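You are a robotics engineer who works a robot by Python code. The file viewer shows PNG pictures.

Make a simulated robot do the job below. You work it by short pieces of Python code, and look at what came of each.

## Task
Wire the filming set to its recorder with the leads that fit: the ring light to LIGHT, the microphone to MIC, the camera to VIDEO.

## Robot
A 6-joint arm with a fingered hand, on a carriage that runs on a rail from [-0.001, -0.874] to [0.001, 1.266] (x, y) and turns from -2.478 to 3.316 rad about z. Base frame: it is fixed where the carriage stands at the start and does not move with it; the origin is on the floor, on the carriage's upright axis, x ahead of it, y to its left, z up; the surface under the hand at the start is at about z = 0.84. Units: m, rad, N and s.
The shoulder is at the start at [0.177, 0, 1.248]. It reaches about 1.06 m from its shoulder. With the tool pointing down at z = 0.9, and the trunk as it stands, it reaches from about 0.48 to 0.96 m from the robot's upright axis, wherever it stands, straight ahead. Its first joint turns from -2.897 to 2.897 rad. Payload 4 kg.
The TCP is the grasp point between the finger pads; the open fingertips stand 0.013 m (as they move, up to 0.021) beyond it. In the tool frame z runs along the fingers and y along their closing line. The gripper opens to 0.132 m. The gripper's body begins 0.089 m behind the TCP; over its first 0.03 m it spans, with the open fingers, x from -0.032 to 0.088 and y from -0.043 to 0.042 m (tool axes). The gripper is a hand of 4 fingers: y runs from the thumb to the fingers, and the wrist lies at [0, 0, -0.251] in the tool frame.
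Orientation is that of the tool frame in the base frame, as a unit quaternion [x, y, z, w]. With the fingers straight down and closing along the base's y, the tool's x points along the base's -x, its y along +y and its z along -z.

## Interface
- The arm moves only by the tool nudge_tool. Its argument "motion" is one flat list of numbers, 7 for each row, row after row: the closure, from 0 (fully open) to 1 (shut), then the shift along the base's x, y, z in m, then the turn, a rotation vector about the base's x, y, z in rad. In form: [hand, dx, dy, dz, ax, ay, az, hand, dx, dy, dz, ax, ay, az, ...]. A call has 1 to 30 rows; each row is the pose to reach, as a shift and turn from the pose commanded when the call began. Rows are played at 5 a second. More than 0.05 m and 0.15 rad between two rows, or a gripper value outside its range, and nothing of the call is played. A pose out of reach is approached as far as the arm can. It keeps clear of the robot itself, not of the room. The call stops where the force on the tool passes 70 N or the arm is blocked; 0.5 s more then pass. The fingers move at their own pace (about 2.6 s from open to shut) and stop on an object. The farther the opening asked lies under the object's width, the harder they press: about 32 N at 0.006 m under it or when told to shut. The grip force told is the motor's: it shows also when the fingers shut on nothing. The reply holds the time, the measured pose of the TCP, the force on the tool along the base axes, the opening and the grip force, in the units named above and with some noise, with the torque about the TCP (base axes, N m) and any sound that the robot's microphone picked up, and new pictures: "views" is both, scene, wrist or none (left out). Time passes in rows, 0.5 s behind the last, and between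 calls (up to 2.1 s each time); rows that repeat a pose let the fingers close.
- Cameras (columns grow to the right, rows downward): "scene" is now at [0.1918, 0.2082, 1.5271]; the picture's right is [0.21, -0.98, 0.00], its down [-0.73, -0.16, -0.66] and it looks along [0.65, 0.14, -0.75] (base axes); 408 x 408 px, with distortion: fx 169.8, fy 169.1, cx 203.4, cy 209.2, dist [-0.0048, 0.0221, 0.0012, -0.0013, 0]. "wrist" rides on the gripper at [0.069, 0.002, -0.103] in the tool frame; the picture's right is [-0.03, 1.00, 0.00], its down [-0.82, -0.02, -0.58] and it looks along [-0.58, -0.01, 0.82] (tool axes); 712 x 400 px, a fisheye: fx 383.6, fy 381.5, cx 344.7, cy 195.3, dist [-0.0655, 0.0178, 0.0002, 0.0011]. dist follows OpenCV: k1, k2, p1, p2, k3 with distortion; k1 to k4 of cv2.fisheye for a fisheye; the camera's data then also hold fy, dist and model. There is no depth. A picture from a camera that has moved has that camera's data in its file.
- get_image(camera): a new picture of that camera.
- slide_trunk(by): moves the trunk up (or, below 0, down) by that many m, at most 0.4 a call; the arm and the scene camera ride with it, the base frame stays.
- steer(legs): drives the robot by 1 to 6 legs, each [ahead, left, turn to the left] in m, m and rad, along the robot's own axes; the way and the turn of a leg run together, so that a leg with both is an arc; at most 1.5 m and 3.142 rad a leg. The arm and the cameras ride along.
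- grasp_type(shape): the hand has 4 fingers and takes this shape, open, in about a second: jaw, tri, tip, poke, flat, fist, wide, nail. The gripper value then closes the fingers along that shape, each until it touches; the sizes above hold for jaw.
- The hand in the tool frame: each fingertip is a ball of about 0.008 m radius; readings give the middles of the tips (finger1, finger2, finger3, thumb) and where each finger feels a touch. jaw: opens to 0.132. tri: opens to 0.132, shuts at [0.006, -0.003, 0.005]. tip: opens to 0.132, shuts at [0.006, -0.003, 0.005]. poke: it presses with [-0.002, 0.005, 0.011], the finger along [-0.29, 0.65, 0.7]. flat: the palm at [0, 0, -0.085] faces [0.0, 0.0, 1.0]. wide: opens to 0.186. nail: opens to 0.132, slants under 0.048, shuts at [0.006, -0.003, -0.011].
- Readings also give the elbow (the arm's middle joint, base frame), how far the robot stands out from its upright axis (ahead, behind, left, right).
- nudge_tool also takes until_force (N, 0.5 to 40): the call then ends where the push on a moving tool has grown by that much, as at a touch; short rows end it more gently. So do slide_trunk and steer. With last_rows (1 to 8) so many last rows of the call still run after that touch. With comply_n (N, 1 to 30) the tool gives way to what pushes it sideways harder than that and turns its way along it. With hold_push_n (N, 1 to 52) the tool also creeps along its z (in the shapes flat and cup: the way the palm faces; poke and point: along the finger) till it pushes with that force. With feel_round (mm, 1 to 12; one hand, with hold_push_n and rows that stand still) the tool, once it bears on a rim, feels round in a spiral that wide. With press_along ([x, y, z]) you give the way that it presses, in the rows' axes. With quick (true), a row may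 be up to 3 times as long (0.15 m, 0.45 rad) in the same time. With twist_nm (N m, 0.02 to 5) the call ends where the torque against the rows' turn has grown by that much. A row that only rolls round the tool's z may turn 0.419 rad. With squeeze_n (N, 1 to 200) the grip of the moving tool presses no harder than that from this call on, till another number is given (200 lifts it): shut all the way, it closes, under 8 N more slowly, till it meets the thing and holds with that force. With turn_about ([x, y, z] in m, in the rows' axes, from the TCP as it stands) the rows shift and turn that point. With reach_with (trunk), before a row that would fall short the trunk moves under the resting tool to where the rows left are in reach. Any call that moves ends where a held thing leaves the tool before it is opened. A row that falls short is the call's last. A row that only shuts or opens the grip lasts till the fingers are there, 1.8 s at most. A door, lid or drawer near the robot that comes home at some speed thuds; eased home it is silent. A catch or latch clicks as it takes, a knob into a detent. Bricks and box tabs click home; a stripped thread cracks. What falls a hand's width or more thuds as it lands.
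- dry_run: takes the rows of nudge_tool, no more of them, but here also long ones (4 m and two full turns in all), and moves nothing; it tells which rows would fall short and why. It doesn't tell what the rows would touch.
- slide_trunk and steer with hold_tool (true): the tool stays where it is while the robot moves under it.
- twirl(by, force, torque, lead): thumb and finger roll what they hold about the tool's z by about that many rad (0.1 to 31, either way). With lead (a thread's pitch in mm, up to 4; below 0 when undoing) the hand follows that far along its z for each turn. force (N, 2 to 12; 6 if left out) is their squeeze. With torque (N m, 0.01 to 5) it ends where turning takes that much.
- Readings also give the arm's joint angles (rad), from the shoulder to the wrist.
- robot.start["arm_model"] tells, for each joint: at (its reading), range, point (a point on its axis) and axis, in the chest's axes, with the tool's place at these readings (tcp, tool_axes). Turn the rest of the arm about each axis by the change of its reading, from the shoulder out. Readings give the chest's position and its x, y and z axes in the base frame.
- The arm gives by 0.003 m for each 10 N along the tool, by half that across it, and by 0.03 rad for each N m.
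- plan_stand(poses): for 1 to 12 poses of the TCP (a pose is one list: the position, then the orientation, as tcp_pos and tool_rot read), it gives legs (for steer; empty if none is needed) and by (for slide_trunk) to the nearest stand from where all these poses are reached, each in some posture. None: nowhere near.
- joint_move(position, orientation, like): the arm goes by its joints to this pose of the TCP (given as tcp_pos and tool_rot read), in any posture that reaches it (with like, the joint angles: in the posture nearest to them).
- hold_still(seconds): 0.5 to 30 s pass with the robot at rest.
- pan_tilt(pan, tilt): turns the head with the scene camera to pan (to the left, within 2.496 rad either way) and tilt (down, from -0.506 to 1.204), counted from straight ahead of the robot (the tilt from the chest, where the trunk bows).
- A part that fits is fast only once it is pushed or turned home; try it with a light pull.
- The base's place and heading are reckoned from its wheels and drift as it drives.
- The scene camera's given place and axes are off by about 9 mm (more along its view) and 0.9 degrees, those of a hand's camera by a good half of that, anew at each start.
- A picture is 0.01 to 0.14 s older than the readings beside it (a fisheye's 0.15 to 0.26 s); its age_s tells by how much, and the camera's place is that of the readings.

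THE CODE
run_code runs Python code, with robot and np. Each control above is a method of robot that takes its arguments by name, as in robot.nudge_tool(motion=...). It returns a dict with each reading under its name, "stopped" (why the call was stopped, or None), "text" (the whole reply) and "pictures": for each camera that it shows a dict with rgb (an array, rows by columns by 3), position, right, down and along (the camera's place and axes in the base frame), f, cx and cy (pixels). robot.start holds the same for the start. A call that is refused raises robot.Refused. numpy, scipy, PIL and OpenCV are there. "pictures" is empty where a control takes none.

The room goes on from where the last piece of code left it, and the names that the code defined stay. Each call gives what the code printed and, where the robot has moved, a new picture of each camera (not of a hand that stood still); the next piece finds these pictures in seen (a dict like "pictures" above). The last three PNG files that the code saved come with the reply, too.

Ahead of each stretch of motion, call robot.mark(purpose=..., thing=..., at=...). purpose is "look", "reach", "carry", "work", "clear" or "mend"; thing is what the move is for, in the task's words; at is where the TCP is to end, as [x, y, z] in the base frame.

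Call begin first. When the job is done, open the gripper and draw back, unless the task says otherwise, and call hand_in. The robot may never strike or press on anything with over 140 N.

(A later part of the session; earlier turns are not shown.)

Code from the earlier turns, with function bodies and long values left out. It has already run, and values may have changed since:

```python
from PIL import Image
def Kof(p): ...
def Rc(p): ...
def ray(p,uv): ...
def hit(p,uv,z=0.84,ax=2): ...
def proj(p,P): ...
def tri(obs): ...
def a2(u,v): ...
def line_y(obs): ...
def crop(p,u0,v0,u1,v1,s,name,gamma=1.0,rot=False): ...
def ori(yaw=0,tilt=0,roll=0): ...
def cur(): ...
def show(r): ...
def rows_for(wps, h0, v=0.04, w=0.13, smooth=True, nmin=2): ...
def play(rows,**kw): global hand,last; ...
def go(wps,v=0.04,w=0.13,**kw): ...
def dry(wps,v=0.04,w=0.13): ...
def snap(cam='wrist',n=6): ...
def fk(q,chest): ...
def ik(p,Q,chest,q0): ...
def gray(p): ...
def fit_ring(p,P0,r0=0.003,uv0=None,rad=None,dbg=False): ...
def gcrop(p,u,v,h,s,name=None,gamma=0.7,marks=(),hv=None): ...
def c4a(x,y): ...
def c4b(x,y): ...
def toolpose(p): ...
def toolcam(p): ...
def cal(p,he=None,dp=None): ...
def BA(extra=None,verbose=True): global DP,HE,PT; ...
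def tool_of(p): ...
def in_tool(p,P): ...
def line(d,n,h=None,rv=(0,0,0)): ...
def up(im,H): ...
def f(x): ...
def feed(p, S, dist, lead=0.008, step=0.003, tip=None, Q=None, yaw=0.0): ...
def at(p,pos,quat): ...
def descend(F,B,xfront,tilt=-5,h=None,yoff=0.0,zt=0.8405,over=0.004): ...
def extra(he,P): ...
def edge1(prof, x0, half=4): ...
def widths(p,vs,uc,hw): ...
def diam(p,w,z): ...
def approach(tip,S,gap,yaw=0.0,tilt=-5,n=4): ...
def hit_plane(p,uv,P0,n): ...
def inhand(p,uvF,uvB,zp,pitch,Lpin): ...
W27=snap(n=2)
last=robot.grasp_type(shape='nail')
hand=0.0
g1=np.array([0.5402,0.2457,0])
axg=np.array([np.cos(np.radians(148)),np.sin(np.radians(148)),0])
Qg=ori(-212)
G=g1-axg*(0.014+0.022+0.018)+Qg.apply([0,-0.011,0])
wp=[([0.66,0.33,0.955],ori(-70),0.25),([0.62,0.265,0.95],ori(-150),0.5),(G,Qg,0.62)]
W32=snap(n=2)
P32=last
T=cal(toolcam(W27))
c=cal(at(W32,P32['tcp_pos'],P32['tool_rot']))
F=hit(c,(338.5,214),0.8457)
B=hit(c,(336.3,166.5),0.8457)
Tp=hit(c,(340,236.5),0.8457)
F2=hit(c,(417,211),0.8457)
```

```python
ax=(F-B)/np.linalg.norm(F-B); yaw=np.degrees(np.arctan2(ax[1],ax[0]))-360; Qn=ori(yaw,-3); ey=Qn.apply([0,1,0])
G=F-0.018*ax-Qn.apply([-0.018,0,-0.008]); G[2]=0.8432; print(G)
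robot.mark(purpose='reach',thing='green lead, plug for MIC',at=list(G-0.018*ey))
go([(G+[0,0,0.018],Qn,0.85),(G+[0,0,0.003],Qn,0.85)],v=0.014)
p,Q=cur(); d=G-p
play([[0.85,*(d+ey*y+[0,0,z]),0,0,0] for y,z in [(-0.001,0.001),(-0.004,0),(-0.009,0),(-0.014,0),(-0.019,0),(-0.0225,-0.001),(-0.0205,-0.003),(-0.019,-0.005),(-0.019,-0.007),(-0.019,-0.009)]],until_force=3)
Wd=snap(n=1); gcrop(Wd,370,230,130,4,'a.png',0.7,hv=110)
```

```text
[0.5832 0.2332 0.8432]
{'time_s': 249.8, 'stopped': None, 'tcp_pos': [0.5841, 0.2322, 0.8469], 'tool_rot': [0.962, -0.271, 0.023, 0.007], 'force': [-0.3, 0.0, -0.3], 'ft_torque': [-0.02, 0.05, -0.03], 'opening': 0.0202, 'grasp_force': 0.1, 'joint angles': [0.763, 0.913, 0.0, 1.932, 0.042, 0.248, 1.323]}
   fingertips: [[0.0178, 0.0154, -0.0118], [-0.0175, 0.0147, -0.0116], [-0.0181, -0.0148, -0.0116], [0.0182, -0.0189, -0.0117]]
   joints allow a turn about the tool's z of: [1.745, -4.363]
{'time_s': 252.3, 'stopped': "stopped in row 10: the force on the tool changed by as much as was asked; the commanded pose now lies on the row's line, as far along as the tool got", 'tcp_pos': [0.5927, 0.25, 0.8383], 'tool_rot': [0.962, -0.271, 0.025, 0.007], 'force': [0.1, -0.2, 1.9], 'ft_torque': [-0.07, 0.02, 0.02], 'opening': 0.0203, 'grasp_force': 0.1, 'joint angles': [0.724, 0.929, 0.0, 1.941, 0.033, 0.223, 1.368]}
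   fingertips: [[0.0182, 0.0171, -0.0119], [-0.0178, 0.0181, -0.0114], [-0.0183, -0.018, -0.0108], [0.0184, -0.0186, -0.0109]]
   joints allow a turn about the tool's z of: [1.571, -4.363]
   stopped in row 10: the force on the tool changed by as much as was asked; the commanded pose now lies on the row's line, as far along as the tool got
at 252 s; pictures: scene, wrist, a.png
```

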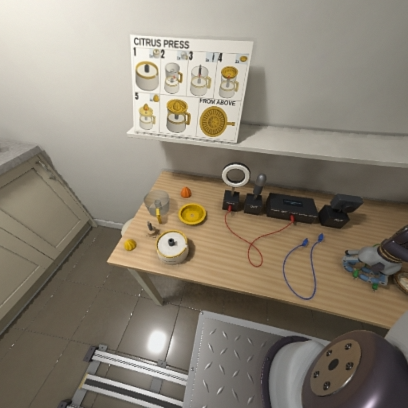

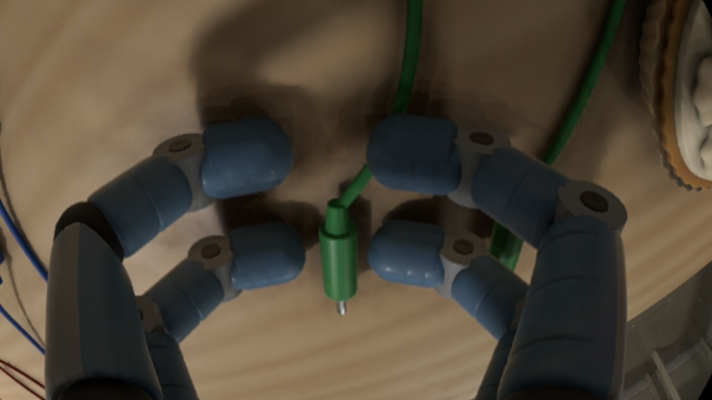

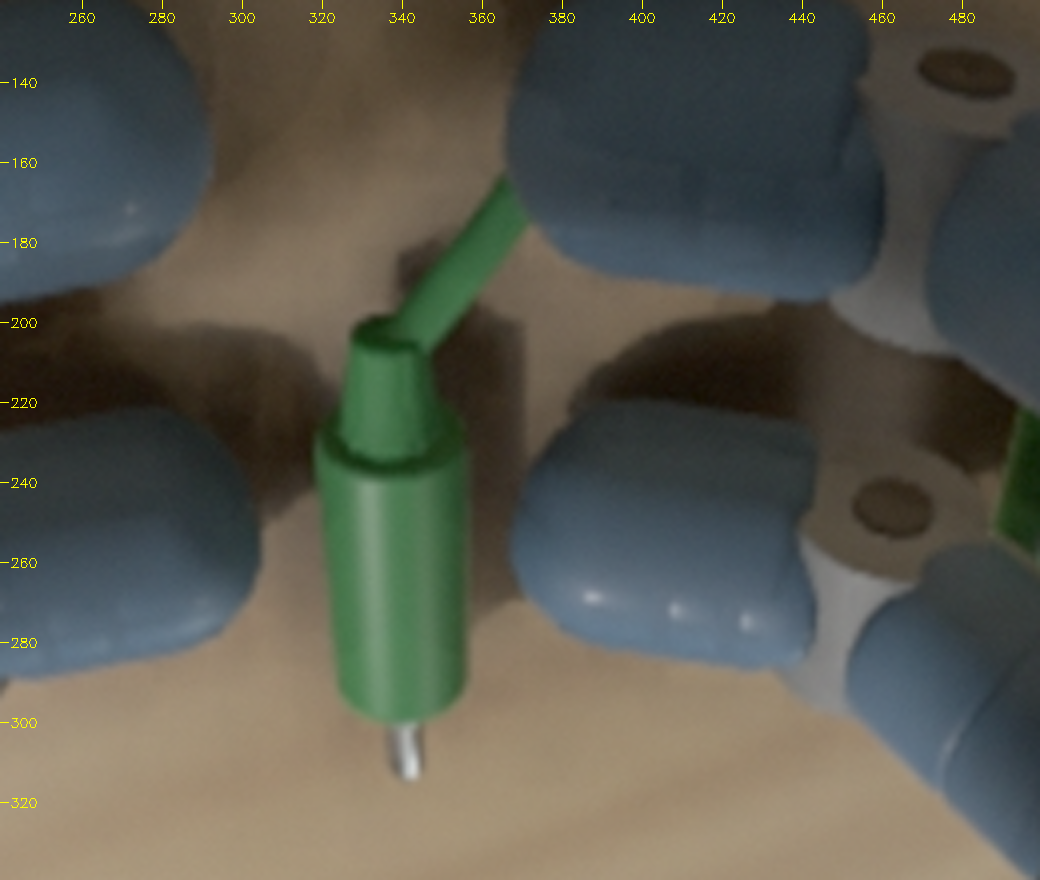

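```python
Wt=Wd; Pt=last
play([[1,0,0,0,0,0,0]]*3,hold_push_n=3,squeeze_n=8)
play([[1,0,0,0,0,0,0]]*2,squeeze_n=200)
robot.mark(purpose='carry',thing='green lead, plug for MIC',at=[0.73,0.52,0.87])
play([[1,0,0,z,0,0,0] for z in (0.004,0.012,0.022,0.035)])
Wd=snap(n=1); gcrop(Wd,338,250,80,7,'a.png',0.7)
```

```text
{'time_s': 254.3, 'stopped': None, 'tcp_pos': [0.5932, 0.2507, 0.8387], 'tool_rot': [0.962, -0.272, 0.025, 0.008], 'force': [-0.7, -0.7, 3.0], 'ft_torque': [-0.02, -0.02, -0.02], 'opening': 0.0001, 'grasp_force': 8.5, 'joint angles': [0.726, 0.925, 0.0, 1.944, 0.037, 0.22, 1.368]}
   mean force: [-0.83, -1.0, 3.23]
   fingertips: [[0.0179, 0.0068, -0.0108], [-0.0177, 0.0112, -0.0116], [-0.0187, -0.013, -0.0105], [0.0177, -0.0042, -0.0115]]
   touch: [-, [-0.02, 0.005, -0.0095], [-0.0165, -0.0064, -0.0079], -]
   joints allow a turn about the tool's z of: [1.571, -4.363]
{'time_s': 255.1, 'stopped': None, 'tcp_pos': [0.593, 0.2507, 0.8383], 'tool_rot': [0.962, -0.272, 0.026, 0.007], 'force': [-0.9, 0.3, 1.9], 'ft_torque': [-0.04, -0.05, -0.01], 'opening': 0.0001, 'grasp_force': 32.5, 'joint angles': [0.726, 0.927, 0.0, 1.944, 0.037, 0.22, 1.367]}
   mean force: [-0.33, -0.4, 1.31]
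   fingertips: [[0.018, 0.0056, -0.0107], [-0.018, 0.0101, -0.0117], [-0.0179, -0.0117, -0.0121], [0.0177, -0.0024, -0.0117]]
   touch: [-, [-0.0211, 0.0042, -0.0079], [-0.0157, -0.0068, -0.0072], -]
   joints allow a turn about the tool's z of: [1.571, -4.363]
{'time_s': 256.6, 'stopped': None, 'tcp_pos': [0.5922, 0.2503, 0.8716], 'tool_rot': [0.962, -0.272, 0.026, 0.007], 'force': [0.4, 0.4, -0.7], 'ft_torque': [-0.06, 0.0, 0.04], 'opening': 0.0001, 'grasp_force': 32.2, 'joint angles': [0.724, 0.852, 0.0, 1.967, 0.03, 0.271, 1.375]}
   fingertips: [[0.018, 0.0056, -0.0107], [-0.018, 0.0101, -0.0117], [-0.0185, -0.0109, -0.0116], [0.0177, -0.0024, -0.0117]]
   touch: [-, [-0.0203, 0.0056, -0.0081], [-0.0175, -0.0058, -0.009], -]
   joints allow a turn about the tool's z of: [1.571, -4.363]
at 257 s; pictures: scene, wrist, a.png
```

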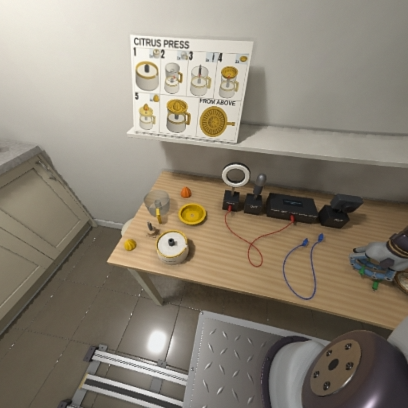

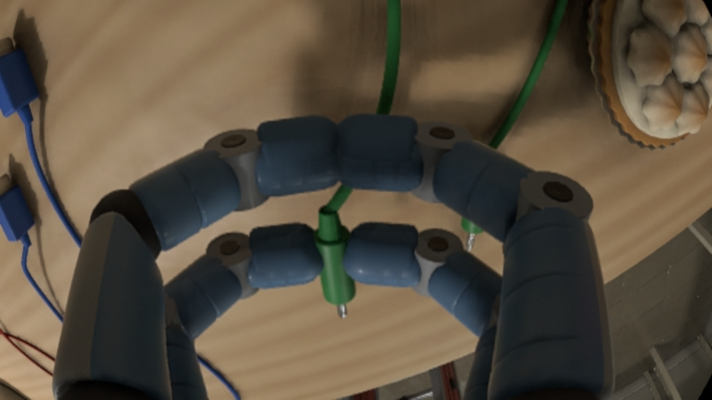

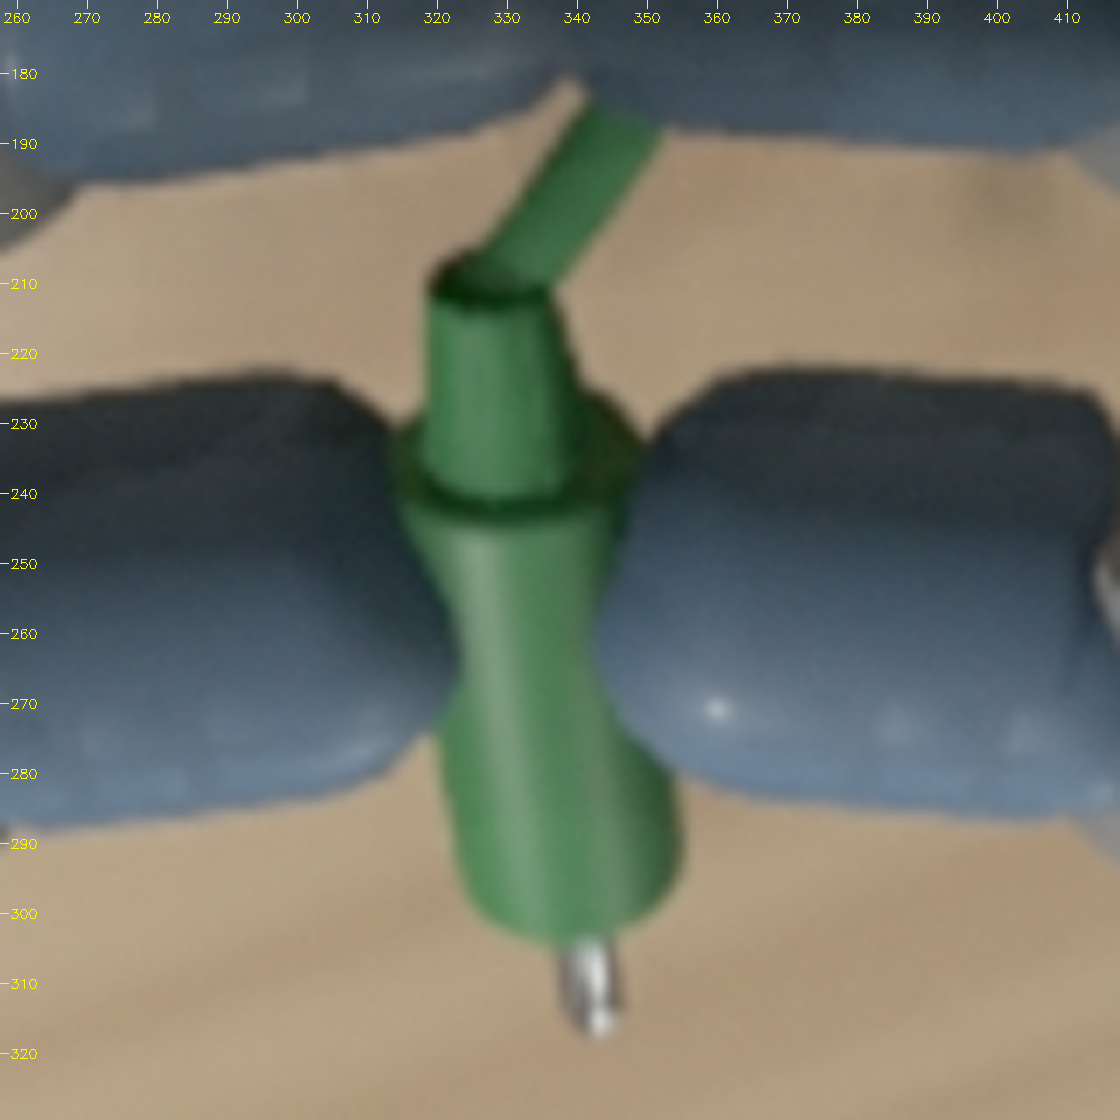

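```python
print(last.keys())
print(cur())
```

```text
dict_keys(['stopped', 'text', 'time_s', 'tcp_pos', 'tool_rot', 'force', 'ft_torque', 'opening', 'grasp_force', 'shape', 'fingertips', 'touch', 'joint angles', 'elbow', "joints allow a turn about the tool's z of", 'trunk travel left (down, up)', 'robot x, y, heading', 'stands out', 'chest position', 'chest axes', 'head pan, tilt', 'pictures'])
(array([0.5922, 0.2503, 0.8716]), Rotation.from_matrix(array([[ 0.8507, -0.5236,  0.0462],
                            [-0.5229, -0.852 , -0.0276],
                            [ 0.0538, -0.0007, -0.9986]])))
at 257 s; pictures: none, as the robot has not moved
```

```python
S1=snap('scene',6); W1=snap('wrist',4)
crop(S1,0,0,408,408,3,'s1.png',gamma=0.8)
crop(W1,0,0,712,400,2,'w1.png',gamma=0.8)
print(last['text'])
print(S1['position'],S1['along'],S1['right'])
```

```text
time_s: 256.6
tcp_pos: [0.5922, 0.2503, 0.8716]
tool_rot: [0.962, -0.272, 0.026, 0.007]
force: [0.4, 0.4, -0.7]
ft_torque: [-0.06, 0.0, 0.04]
opening: 0.0001
grasp_force: 32.2
shape: nail
fingertips: [[0.018, 0.0056, -0.0107], [-0.018, 0.0101, -0.0117], [-0.0185, -0.0109, -0.0116], [0.0177, -0.0024, -0.0117]]
touch: [-, [-0.0203, 0.0056, -0.0081], [-0.0175, -0.0058, -0.009], -]
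joint angles: [0.724, 0.852, 0.0, 1.967, 0.03, 0.271, 1.375]
elbow: [0.4629, 0.3586, 1.4698]
joints allow a turn about the tool's z of: [1.571, -4.363]
trunk travel left (down, up): [-0.533, 0.095]
robot x, y, heading: [-0.0008, 0.5855, 0.003]
stands out: [0.67, 0.3, 0.91, 1.692]
chest position: [0.2036, 0.5878, 1.2184]
chest axes: [[1.0, 0.006, 0.0], [-0.006, 1.0, 0.0], [0.0, 0.0, 1.0]]
head pan, tilt: [0.211, 0.848]
[0.2172 0.796  1.4979] [ 0.6462  0.1425 -0.7497] [ 0.2153 -0.9765  0.    ]
at 257 s; pictures: s1.png, w1.png
```

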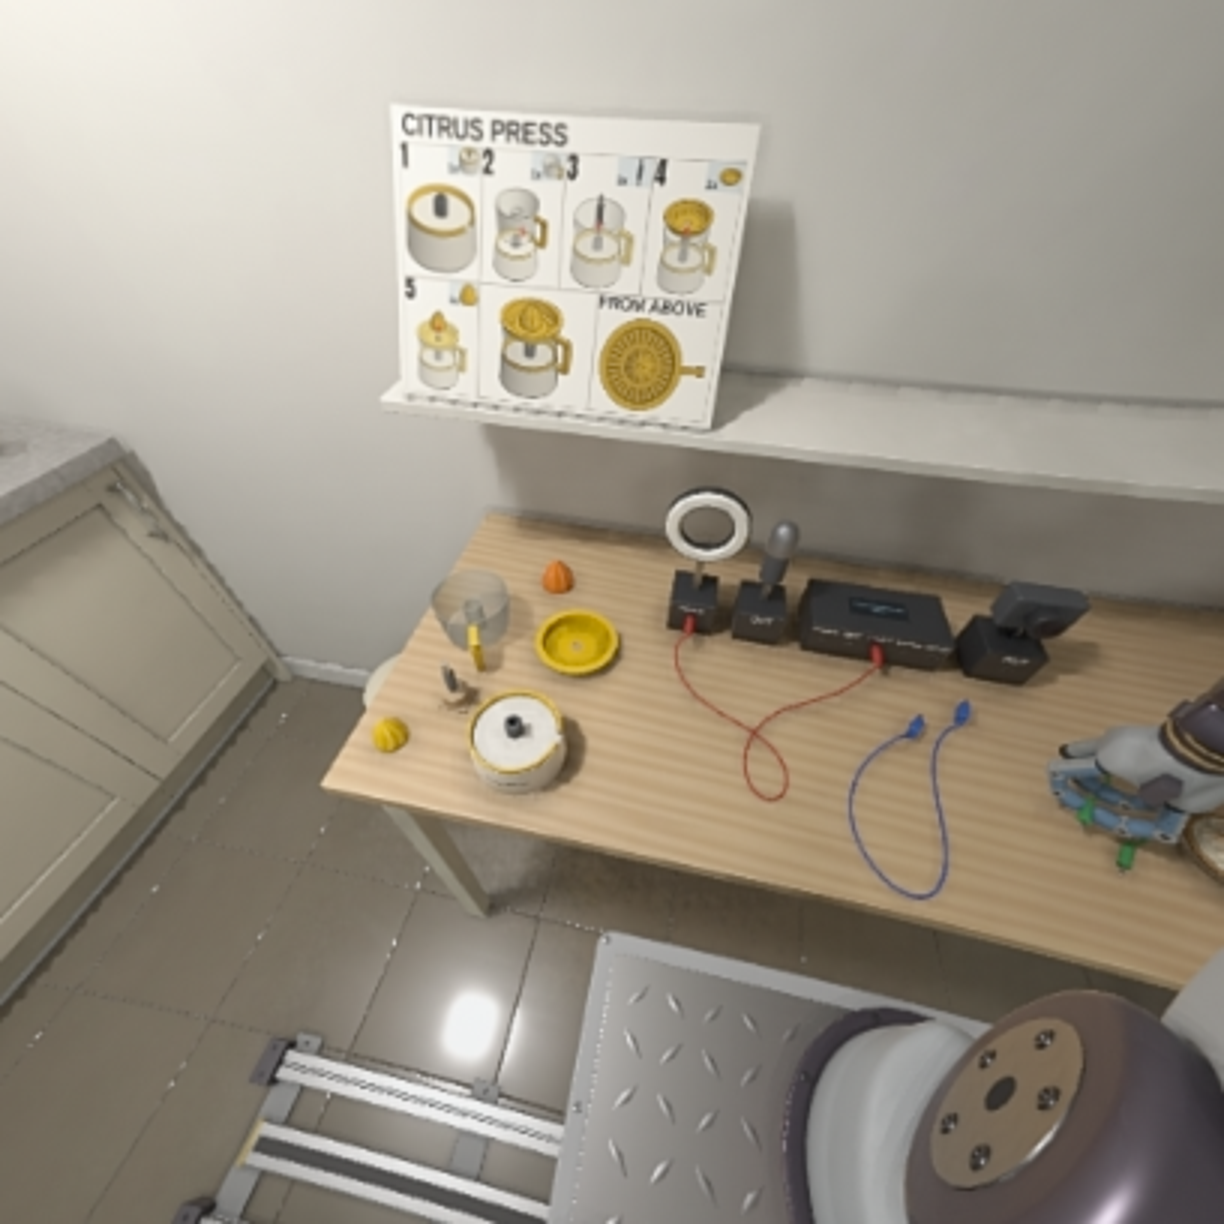

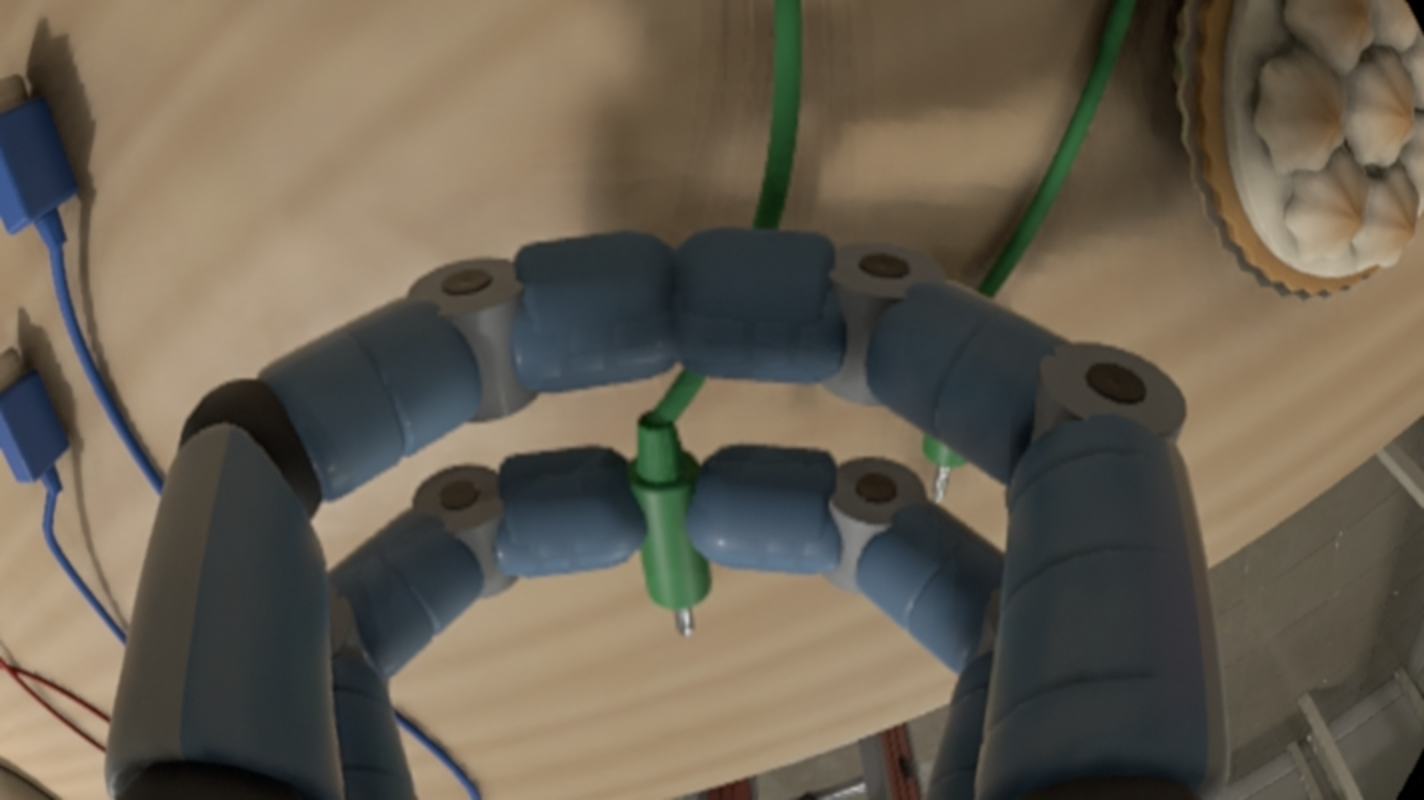

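```python
wps=[([0.60,0.255,0.97],ori(-190,-3),1),([0.615,0.26,1.12],ori(-130,-3),1),([0.625,0.265,1.25],ori(-65,-3),1),([0.64,0.28,1.37],ori(0,-3),1)]
dry(wps,v=0.03,w=0.14)
rows=rows_for(wps,hand,0.03,0.14); print(len(rows)); print(rows[[0,1,2,-3,-2,-1]].round(3))
```

```text
29 every row is in reach
fingertips at the last pose, as now bent (base frame): [[0.624, 0.285, 1.384], [0.66, 0.289, 1.383], [0.66, 0.268, 1.383], [0.624, 0.276, 1.384]]
29
[[ 1.     0.001  0.     0.01  -0.     0.     0.04 ]
 [ 1.     0.003  0.002  0.033 -0.     0.001  0.125]
 [ 1.     0.005  0.003  0.062 -0.     0.001  0.238]
 [ 1.     0.046  0.028  0.482 -0.003 -0.     3.54 ]
 [ 1.     0.047  0.029  0.493 -0.003 -0.     3.644]
 [ 1.     0.048  0.03   0.498 -0.003 -0.     3.693]]
at 257 s; pictures: scene, wrist
```

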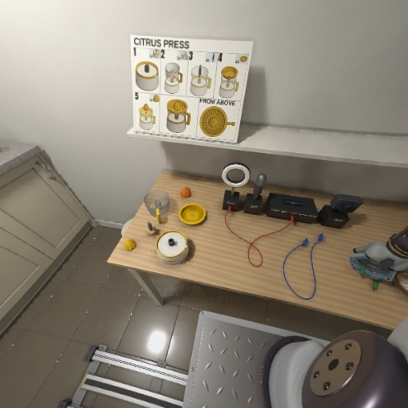

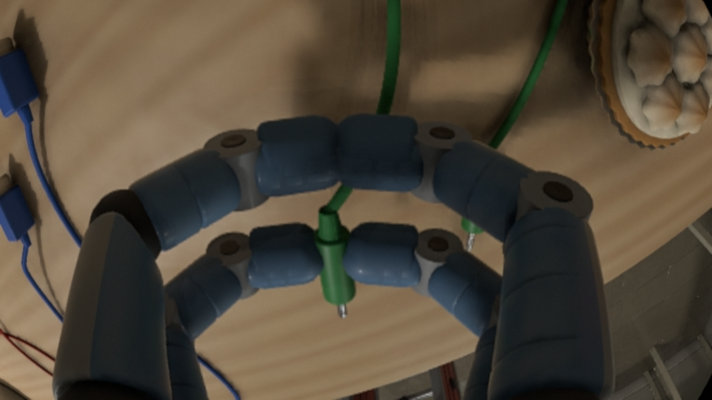

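```python
robot.mark(purpose='carry',thing='microphone lead (green)',at=[0.64,0.28,1.37])
go(wps,v=0.03,w=0.14)
S1=snap('scene',4); W1=snap('wrist',3)
crop(S1,204,60,408,340,4,'s1.png',gamma=0.8)
crop(W1,0,0,712,400,2,'w1.png',gamma=0.8)
```

```text
{'time_s': 262.7, 'stopped': None, 'tcp_pos': [0.6429, 0.2778, 1.3714], 'tool_rot': [0.001, 1.0, -0.001, -0.024], 'force': [-0.4, 0.7, -0.7], 'ft_torque': [-0.01, -0.02, -0.02], 'opening': 0.0001, 'grasp_force': 31.7, 'joint angles': [0.606, 0.309, 0.0, 1.333, -0.028, 1.536, -2.169]}
   fingertips: [[0.018, 0.0056, -0.0107], [-0.018, 0.0101, -0.0117], [-0.0185, -0.0109, -0.0116], [0.0177, -0.0024, -0.0117]]
   touch: [-, [-0.0192, 0.0051, -0.0087], [-0.0161, -0.006, -0.0095], -]
   joints allow a turn about the tool's z of: [5.061, -0.698]
at 266 s; pictures: scene, wrist, s1.png, w1.png
```

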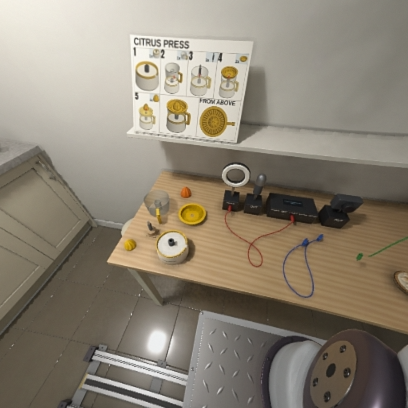

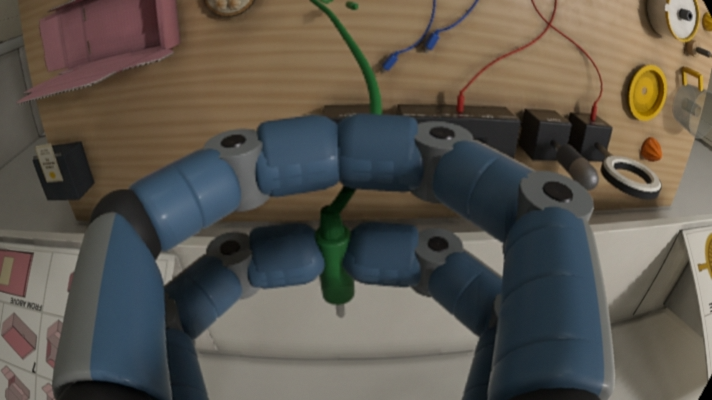

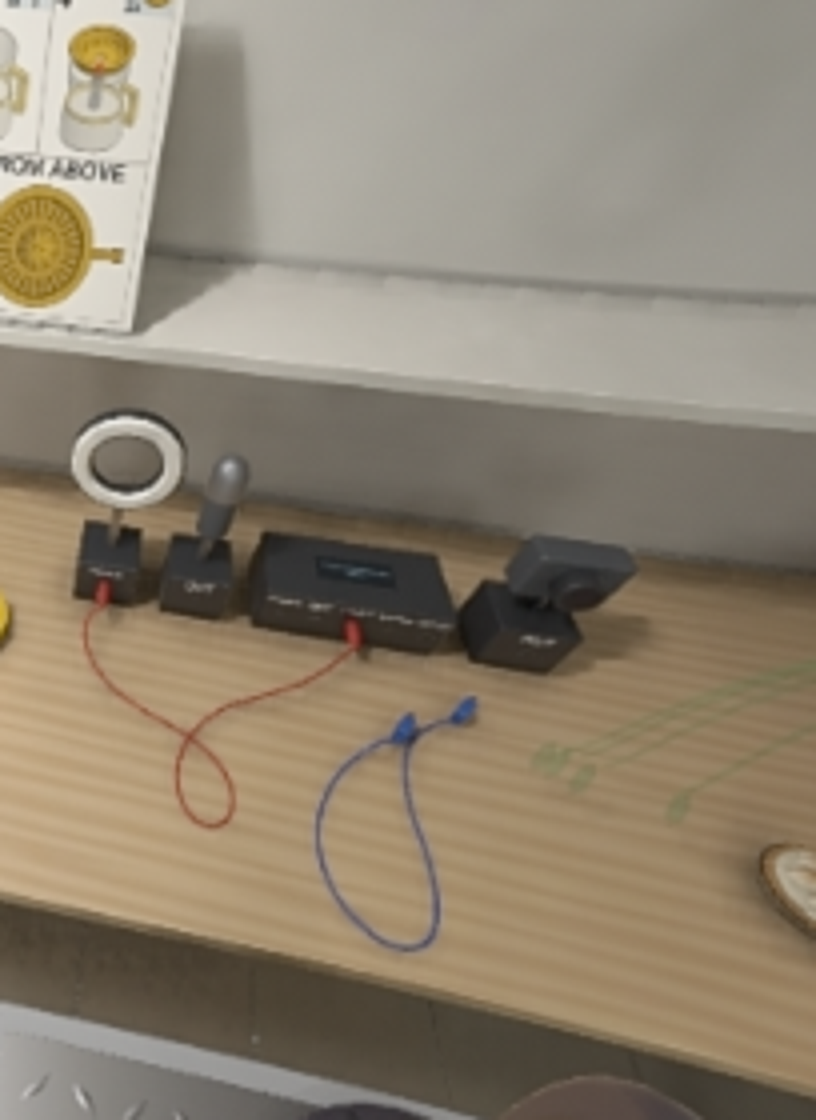

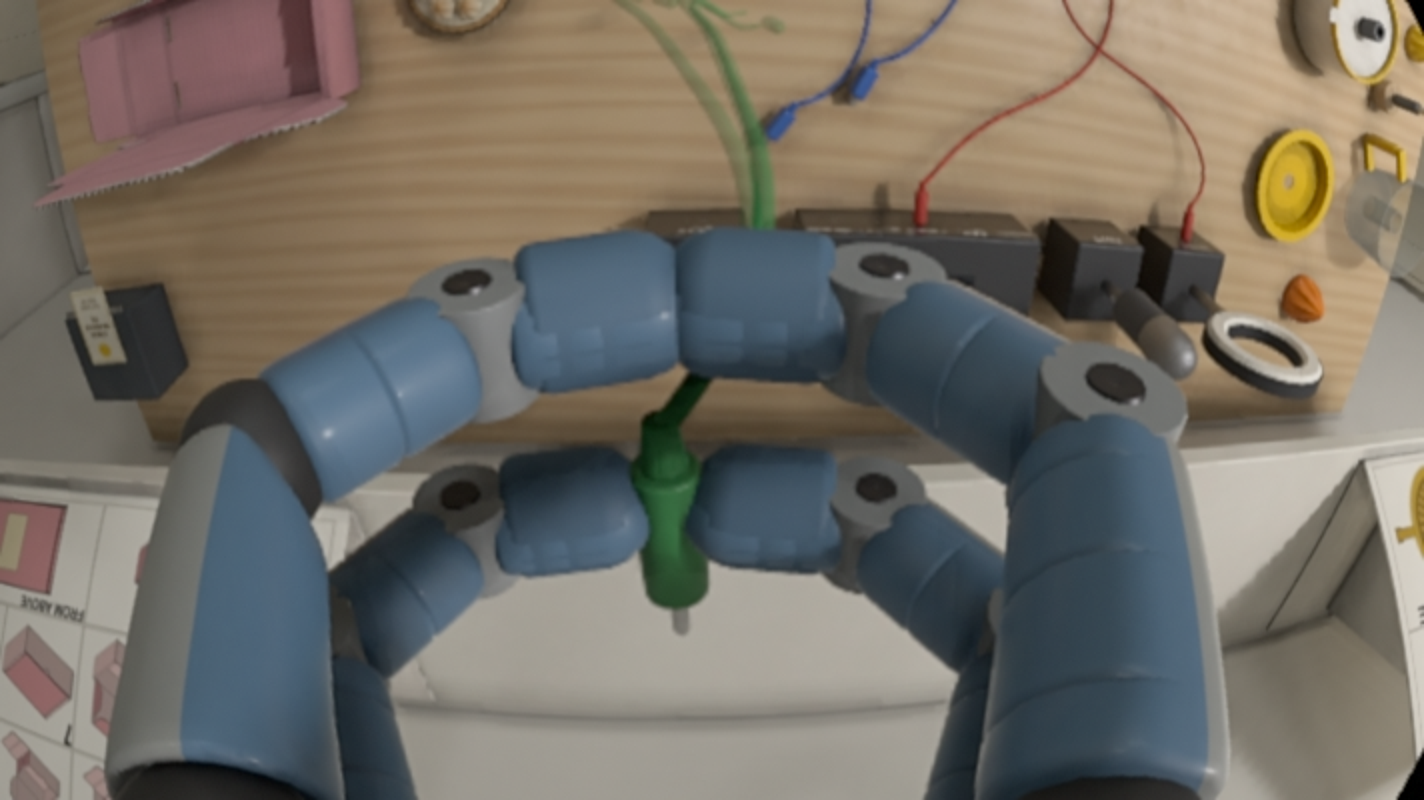

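```python
fr=[robot.get_image(camera='scene')['pictures']['scene'] for i in range(8)]
ims=[gcrop(p,350,255,55,3,gamma=0.8,hv=45) for p in fr]
Image.fromarray(np.vstack([np.hstack(ims[:4]),np.hstack(ims[4:])])).save('s1.png')
W1=snap('wrist',4)
gcrop(W1,400,50,90,7,'w1.png',gamma=0.8,hv=50)
```

```text
at 273 s; pictures: s1.png, w1.png
```

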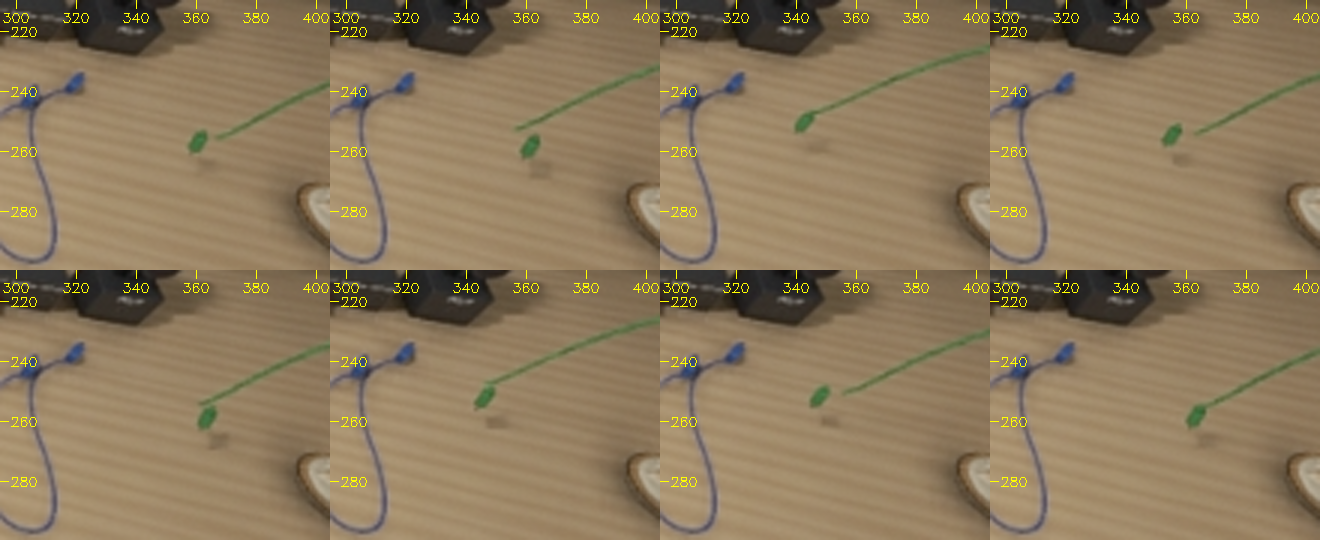

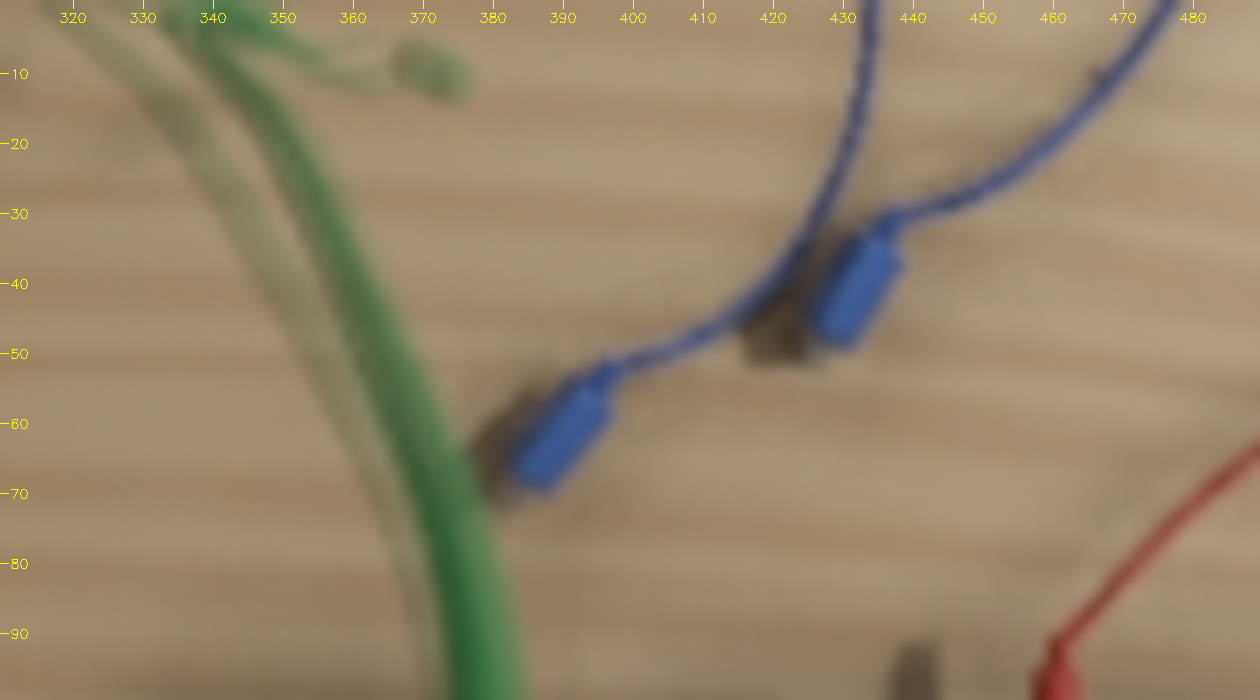

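```python
S1=snap('scene',3)
for uv in [(354,255)]:
    for z in (0.86,0.875,0.89): print(z,hit(S1,uv,z))
for nm,uv,z in [('red power rear',(229.5,212),0.877),('red light rear',(292.5,222),0.877),('cross',(251,244),0.843),('mic base bl',(244.5,212.5),0.84),('mic base br',(261,214.5),0.84),('A',(320,237.5),0.85),('B',(305,242),0.85)]:
    print(nm,hit(S1,uv,z))
c=cal(W1)
for nm,uv,z in [('A',(390,63),0.85),('B',(432,41),0.85),('cross',(550,24),0.843),('red light rear',(461,93),0.877),('red power rear',(595,104),0.877)]:
    print(nm,hit(c,uv,z))
```

```text
0.86 [0.6579 0.2733 0.86  ]
0.875 [0.6475 0.2856 0.875 ]
0.89 [0.6371 0.2979 0.89  ]
red power rear [0.7619 0.7876 0.877 ]
red light rear [0.764  0.4987 0.877 ]
cross [0.6283 0.6742 0.843 ]
mic base bl [0.8075 0.7121 0.84  ]
mic base br [0.8121 0.6301 0.84  ]
A [0.7237 0.3783 0.85  ]
B [0.6849 0.4467 0.85  ]
A [0.7131 0.3544 0.85  ]
B [0.6727 0.4245 0.85  ]
cross [0.6192 0.6514 0.843 ]
red light rear [0.7561 0.4723 0.877 ]
red power rear [0.7571 0.7622 0.877 ]
at 276 s; pictures: none, as the robot has not moved
```

```python
p0,Q0=cur()
n=21; t=np.arange(1,n+1)/n; f=t-np.sin(2*np.pi*t)/(2*np.pi)
G=np.array([0.735,0.68,1.385])
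rows=[]
for ti,fi in zip(t,f):
    dz=0.05*np.sin(np.pi*min(1,ti))**0.7+(G[2]-p0[2])*fi
    fx=fi**2
    rows.append([1,(G[0]-p0[0])*fx,(G[1]-p0[1])*fi,dz,0,0,0])
rows=np.array(rows); print(np.linalg.norm(np.diff(rows[:,1:4],axis=0),axis=1).max())
d=robot.dry_run(motion=[float(x) for x in rows.ravel()])['text']; print(d)
if 'every row is in reach' in d:
    robot.mark(purpose='carry',thing='microphone lead (green)',at=[float(x) for x in G])
    play(rows)
    fr=[robot.get_image(camera='scene')['pictures']['scene'] for i in range(8)]
    ims=[gcrop(p,262,205,45,4,gamma=0.8,hv=50) for p in fr]
    Image.fromarray(np.vstack([np.hstack(ims[:4]),np.hstack(ims[4:])])).save('s1.png')
```

```text
0.03924431281653255
every row is in reach
fingertips at the last pose, as now bent (base frame): [[0.716, 0.688, 1.397], [0.752, 0.692, 1.397], [0.752, 0.671, 1.397], [0.716, 0.679, 1.397]]
{'time_s': 282.6, 'stopped': None, 'tcp_pos': [0.732, 0.6806, 1.3852], 'tool_rot': [0.002, 1.0, -0.001, -0.024], 'force': [0.5, -0.5, -0.4], 'ft_torque': [0.0, -0.02, -0.01], 'opening': 0.0001, 'grasp_force': 32.2, 'joint angles': [-0.166, 0.321, 0.0, 1.281, 0.007, 1.587, -1.396]}
   fingertips: [[0.018, 0.0056, -0.0107], [-0.018, 0.0101, -0.0117], [-0.0185, -0.0109, -0.0116], [0.0177, -0.0024, -0.0117]]
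   touch: [-, [-0.0192, 0.005, -0.0092], [-0.0167, -0.0058, -0.0089], -]
   joints allow a turn about the tool's z of: [4.363, -1.571]
at 283 s; pictures: scene, wrist, s1.png
```

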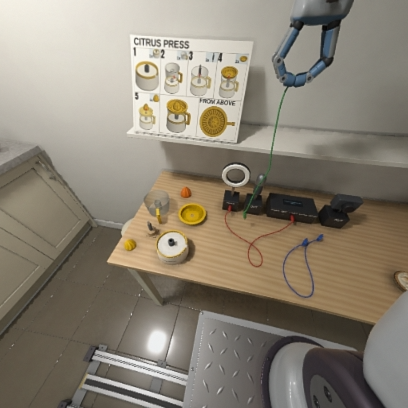

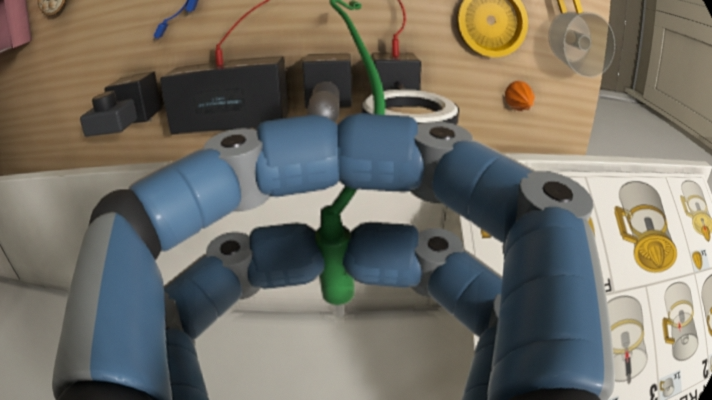

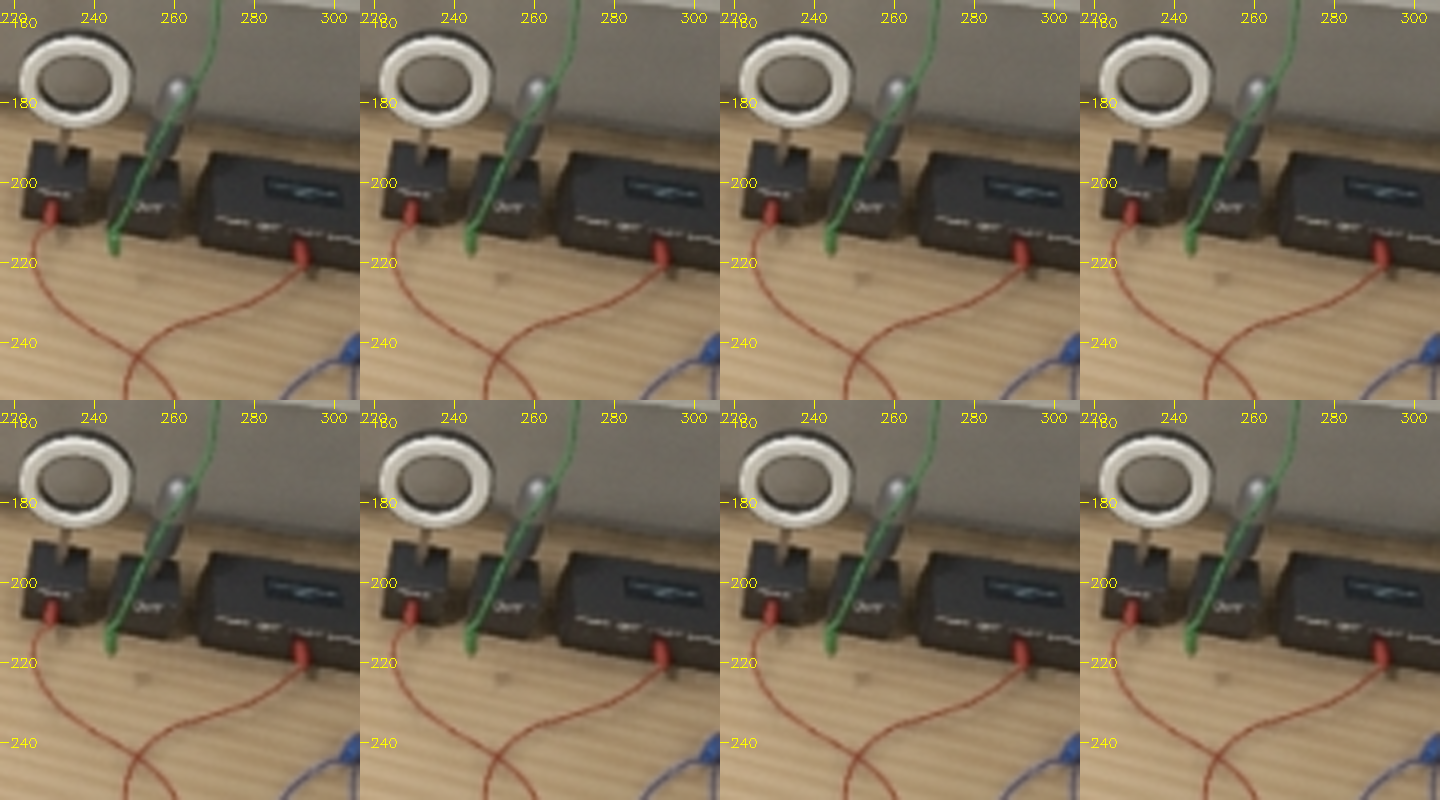

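```python
S1=snap('scene',4); W1=snap('wrist',4)
gcrop(W1,350,30,40,14,'w1.png',gamma=0.8,hv=30)
gcrop(S1,250,215,25,20,'s1.png',gamma=0.8)
```

```text
at 283 s; pictures: w1.png, s1.png
```

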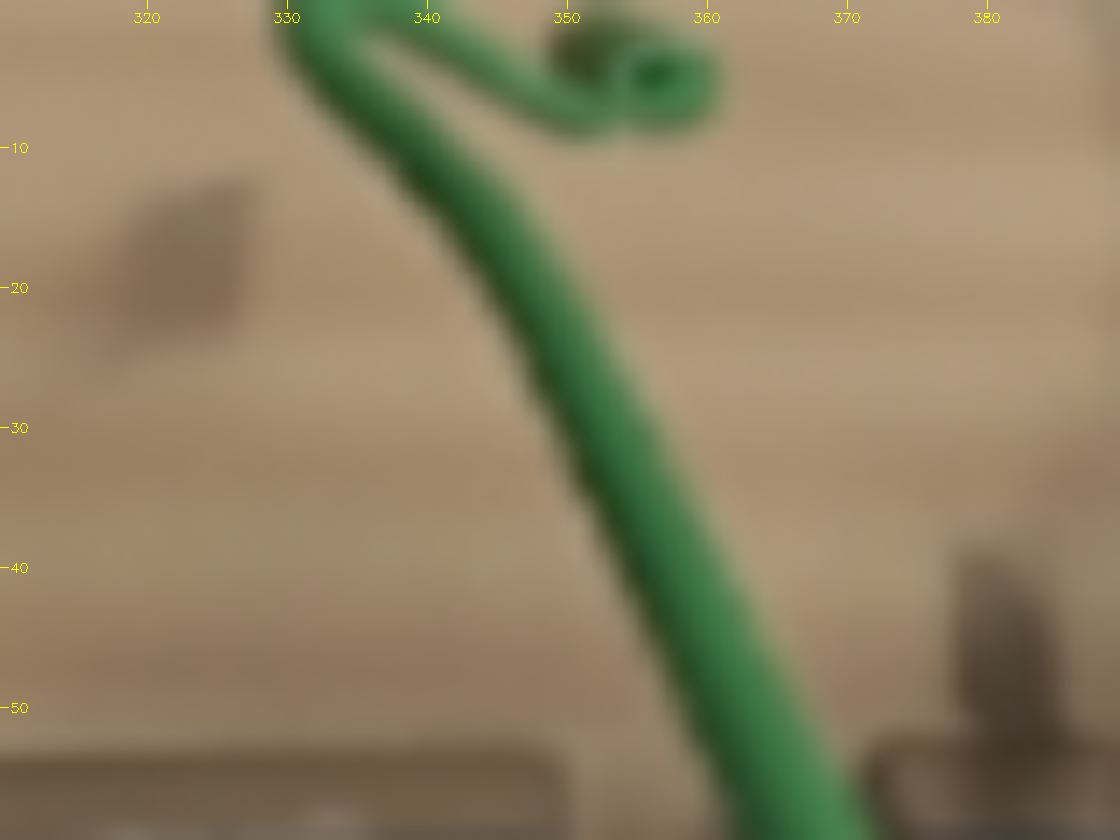

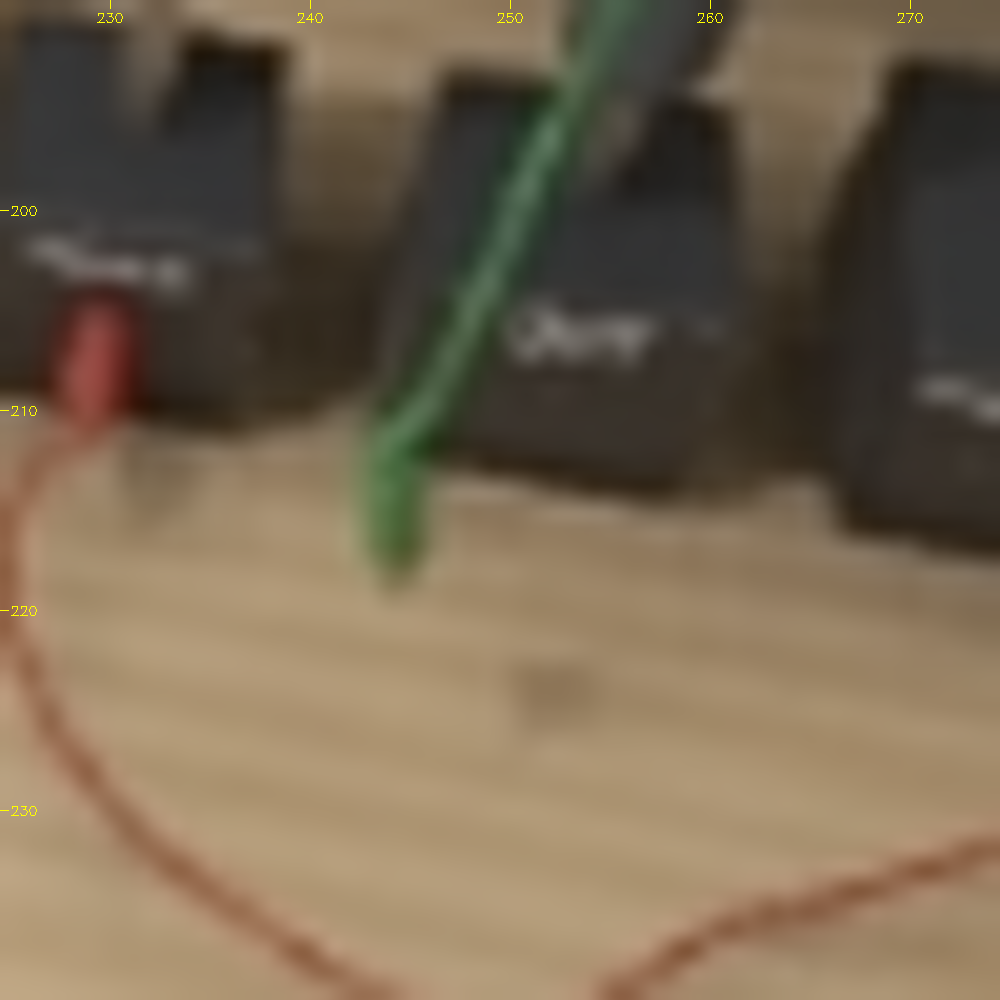

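```python
Sx=dict(S1); Sx['position']=np.array(S1['position'])+[-0.006,-0.025,0]
print(tri([(cal(W1),(356,4.5)),(Sx,(244.2,215))]))
print(hit(cal(W1),(323,18),0.84), hit(Sx,(252.3,224),0.84))
print('mic base front corners',hit(cal(W1),(350,53),0.909))
```

```text
(array([0.6988, 0.7002, 0.9384]), [array([-0.1, -0. ]), array([-0., -0.])])
[0.7263 0.6477 0.84  ] [0.7361 0.6462 0.84  ]
mic base front corners [0.7776 0.6903 0.909 ]
at 283 s; pictures: none, as the robot has not moved
```

```python
Q=ori(0,-3)
wps=[([0.775,0.65,1.345],Q,1),([0.782,0.645,1.315],Q,1),([0.745,0.645,1.288],Q,1),([0.67,0.64,1.235],Q,1),([0.61,0.625,1.15],Q,1),([0.61,0.585,1.07],Q,1)]
dry(wps,v=0.016)
robot.mark(purpose='carry',thing='microphone lead (green)',at=[0.61,0.585,1.07])
go(wps,v=0.016)
S1=snap('scene',3); W1=snap('wrist',3)
gcrop(S1,262,215,60,8,'s1.png',gamma=0.8)
```

```text
29 every row is in reach
fingertips at the last pose, as now bent (base frame): [[0.594, 0.592, 1.082], [0.63, 0.596, 1.081], [0.63, 0.575, 1.081], [0.594, 0.583, 1.082]]
{'time_s': 289.4, 'stopped': None, 'tcp_pos': [0.6093, 0.5873, 1.0702], 'tool_rot': [-0.003, 1.0, 0.002, -0.029], 'force': [0.7, -0.5, -0.1], 'ft_torque': [-0.01, -0.02, -0.01], 'opening': 0.0001, 'grasp_force': 31.8, 'joint angles': [0.012, 0.325, 0.0, 2.21, 0.007, 0.663, -1.588]}
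   fingertips: [[0.018, 0.0056, -0.0107], [-0.018, 0.0101, -0.0117], [-0.0185, -0.0109, -0.0116], [0.0177, -0.0024, -0.0117]]
   touch: [-, [-0.0191, 0.0055, -0.0094], [-0.0174, -0.0056, -0.0096], -]
   joints allow a turn about the tool's z of: [4.538, -1.396]
at 289 s; pictures: scene, wrist, s1.png
```

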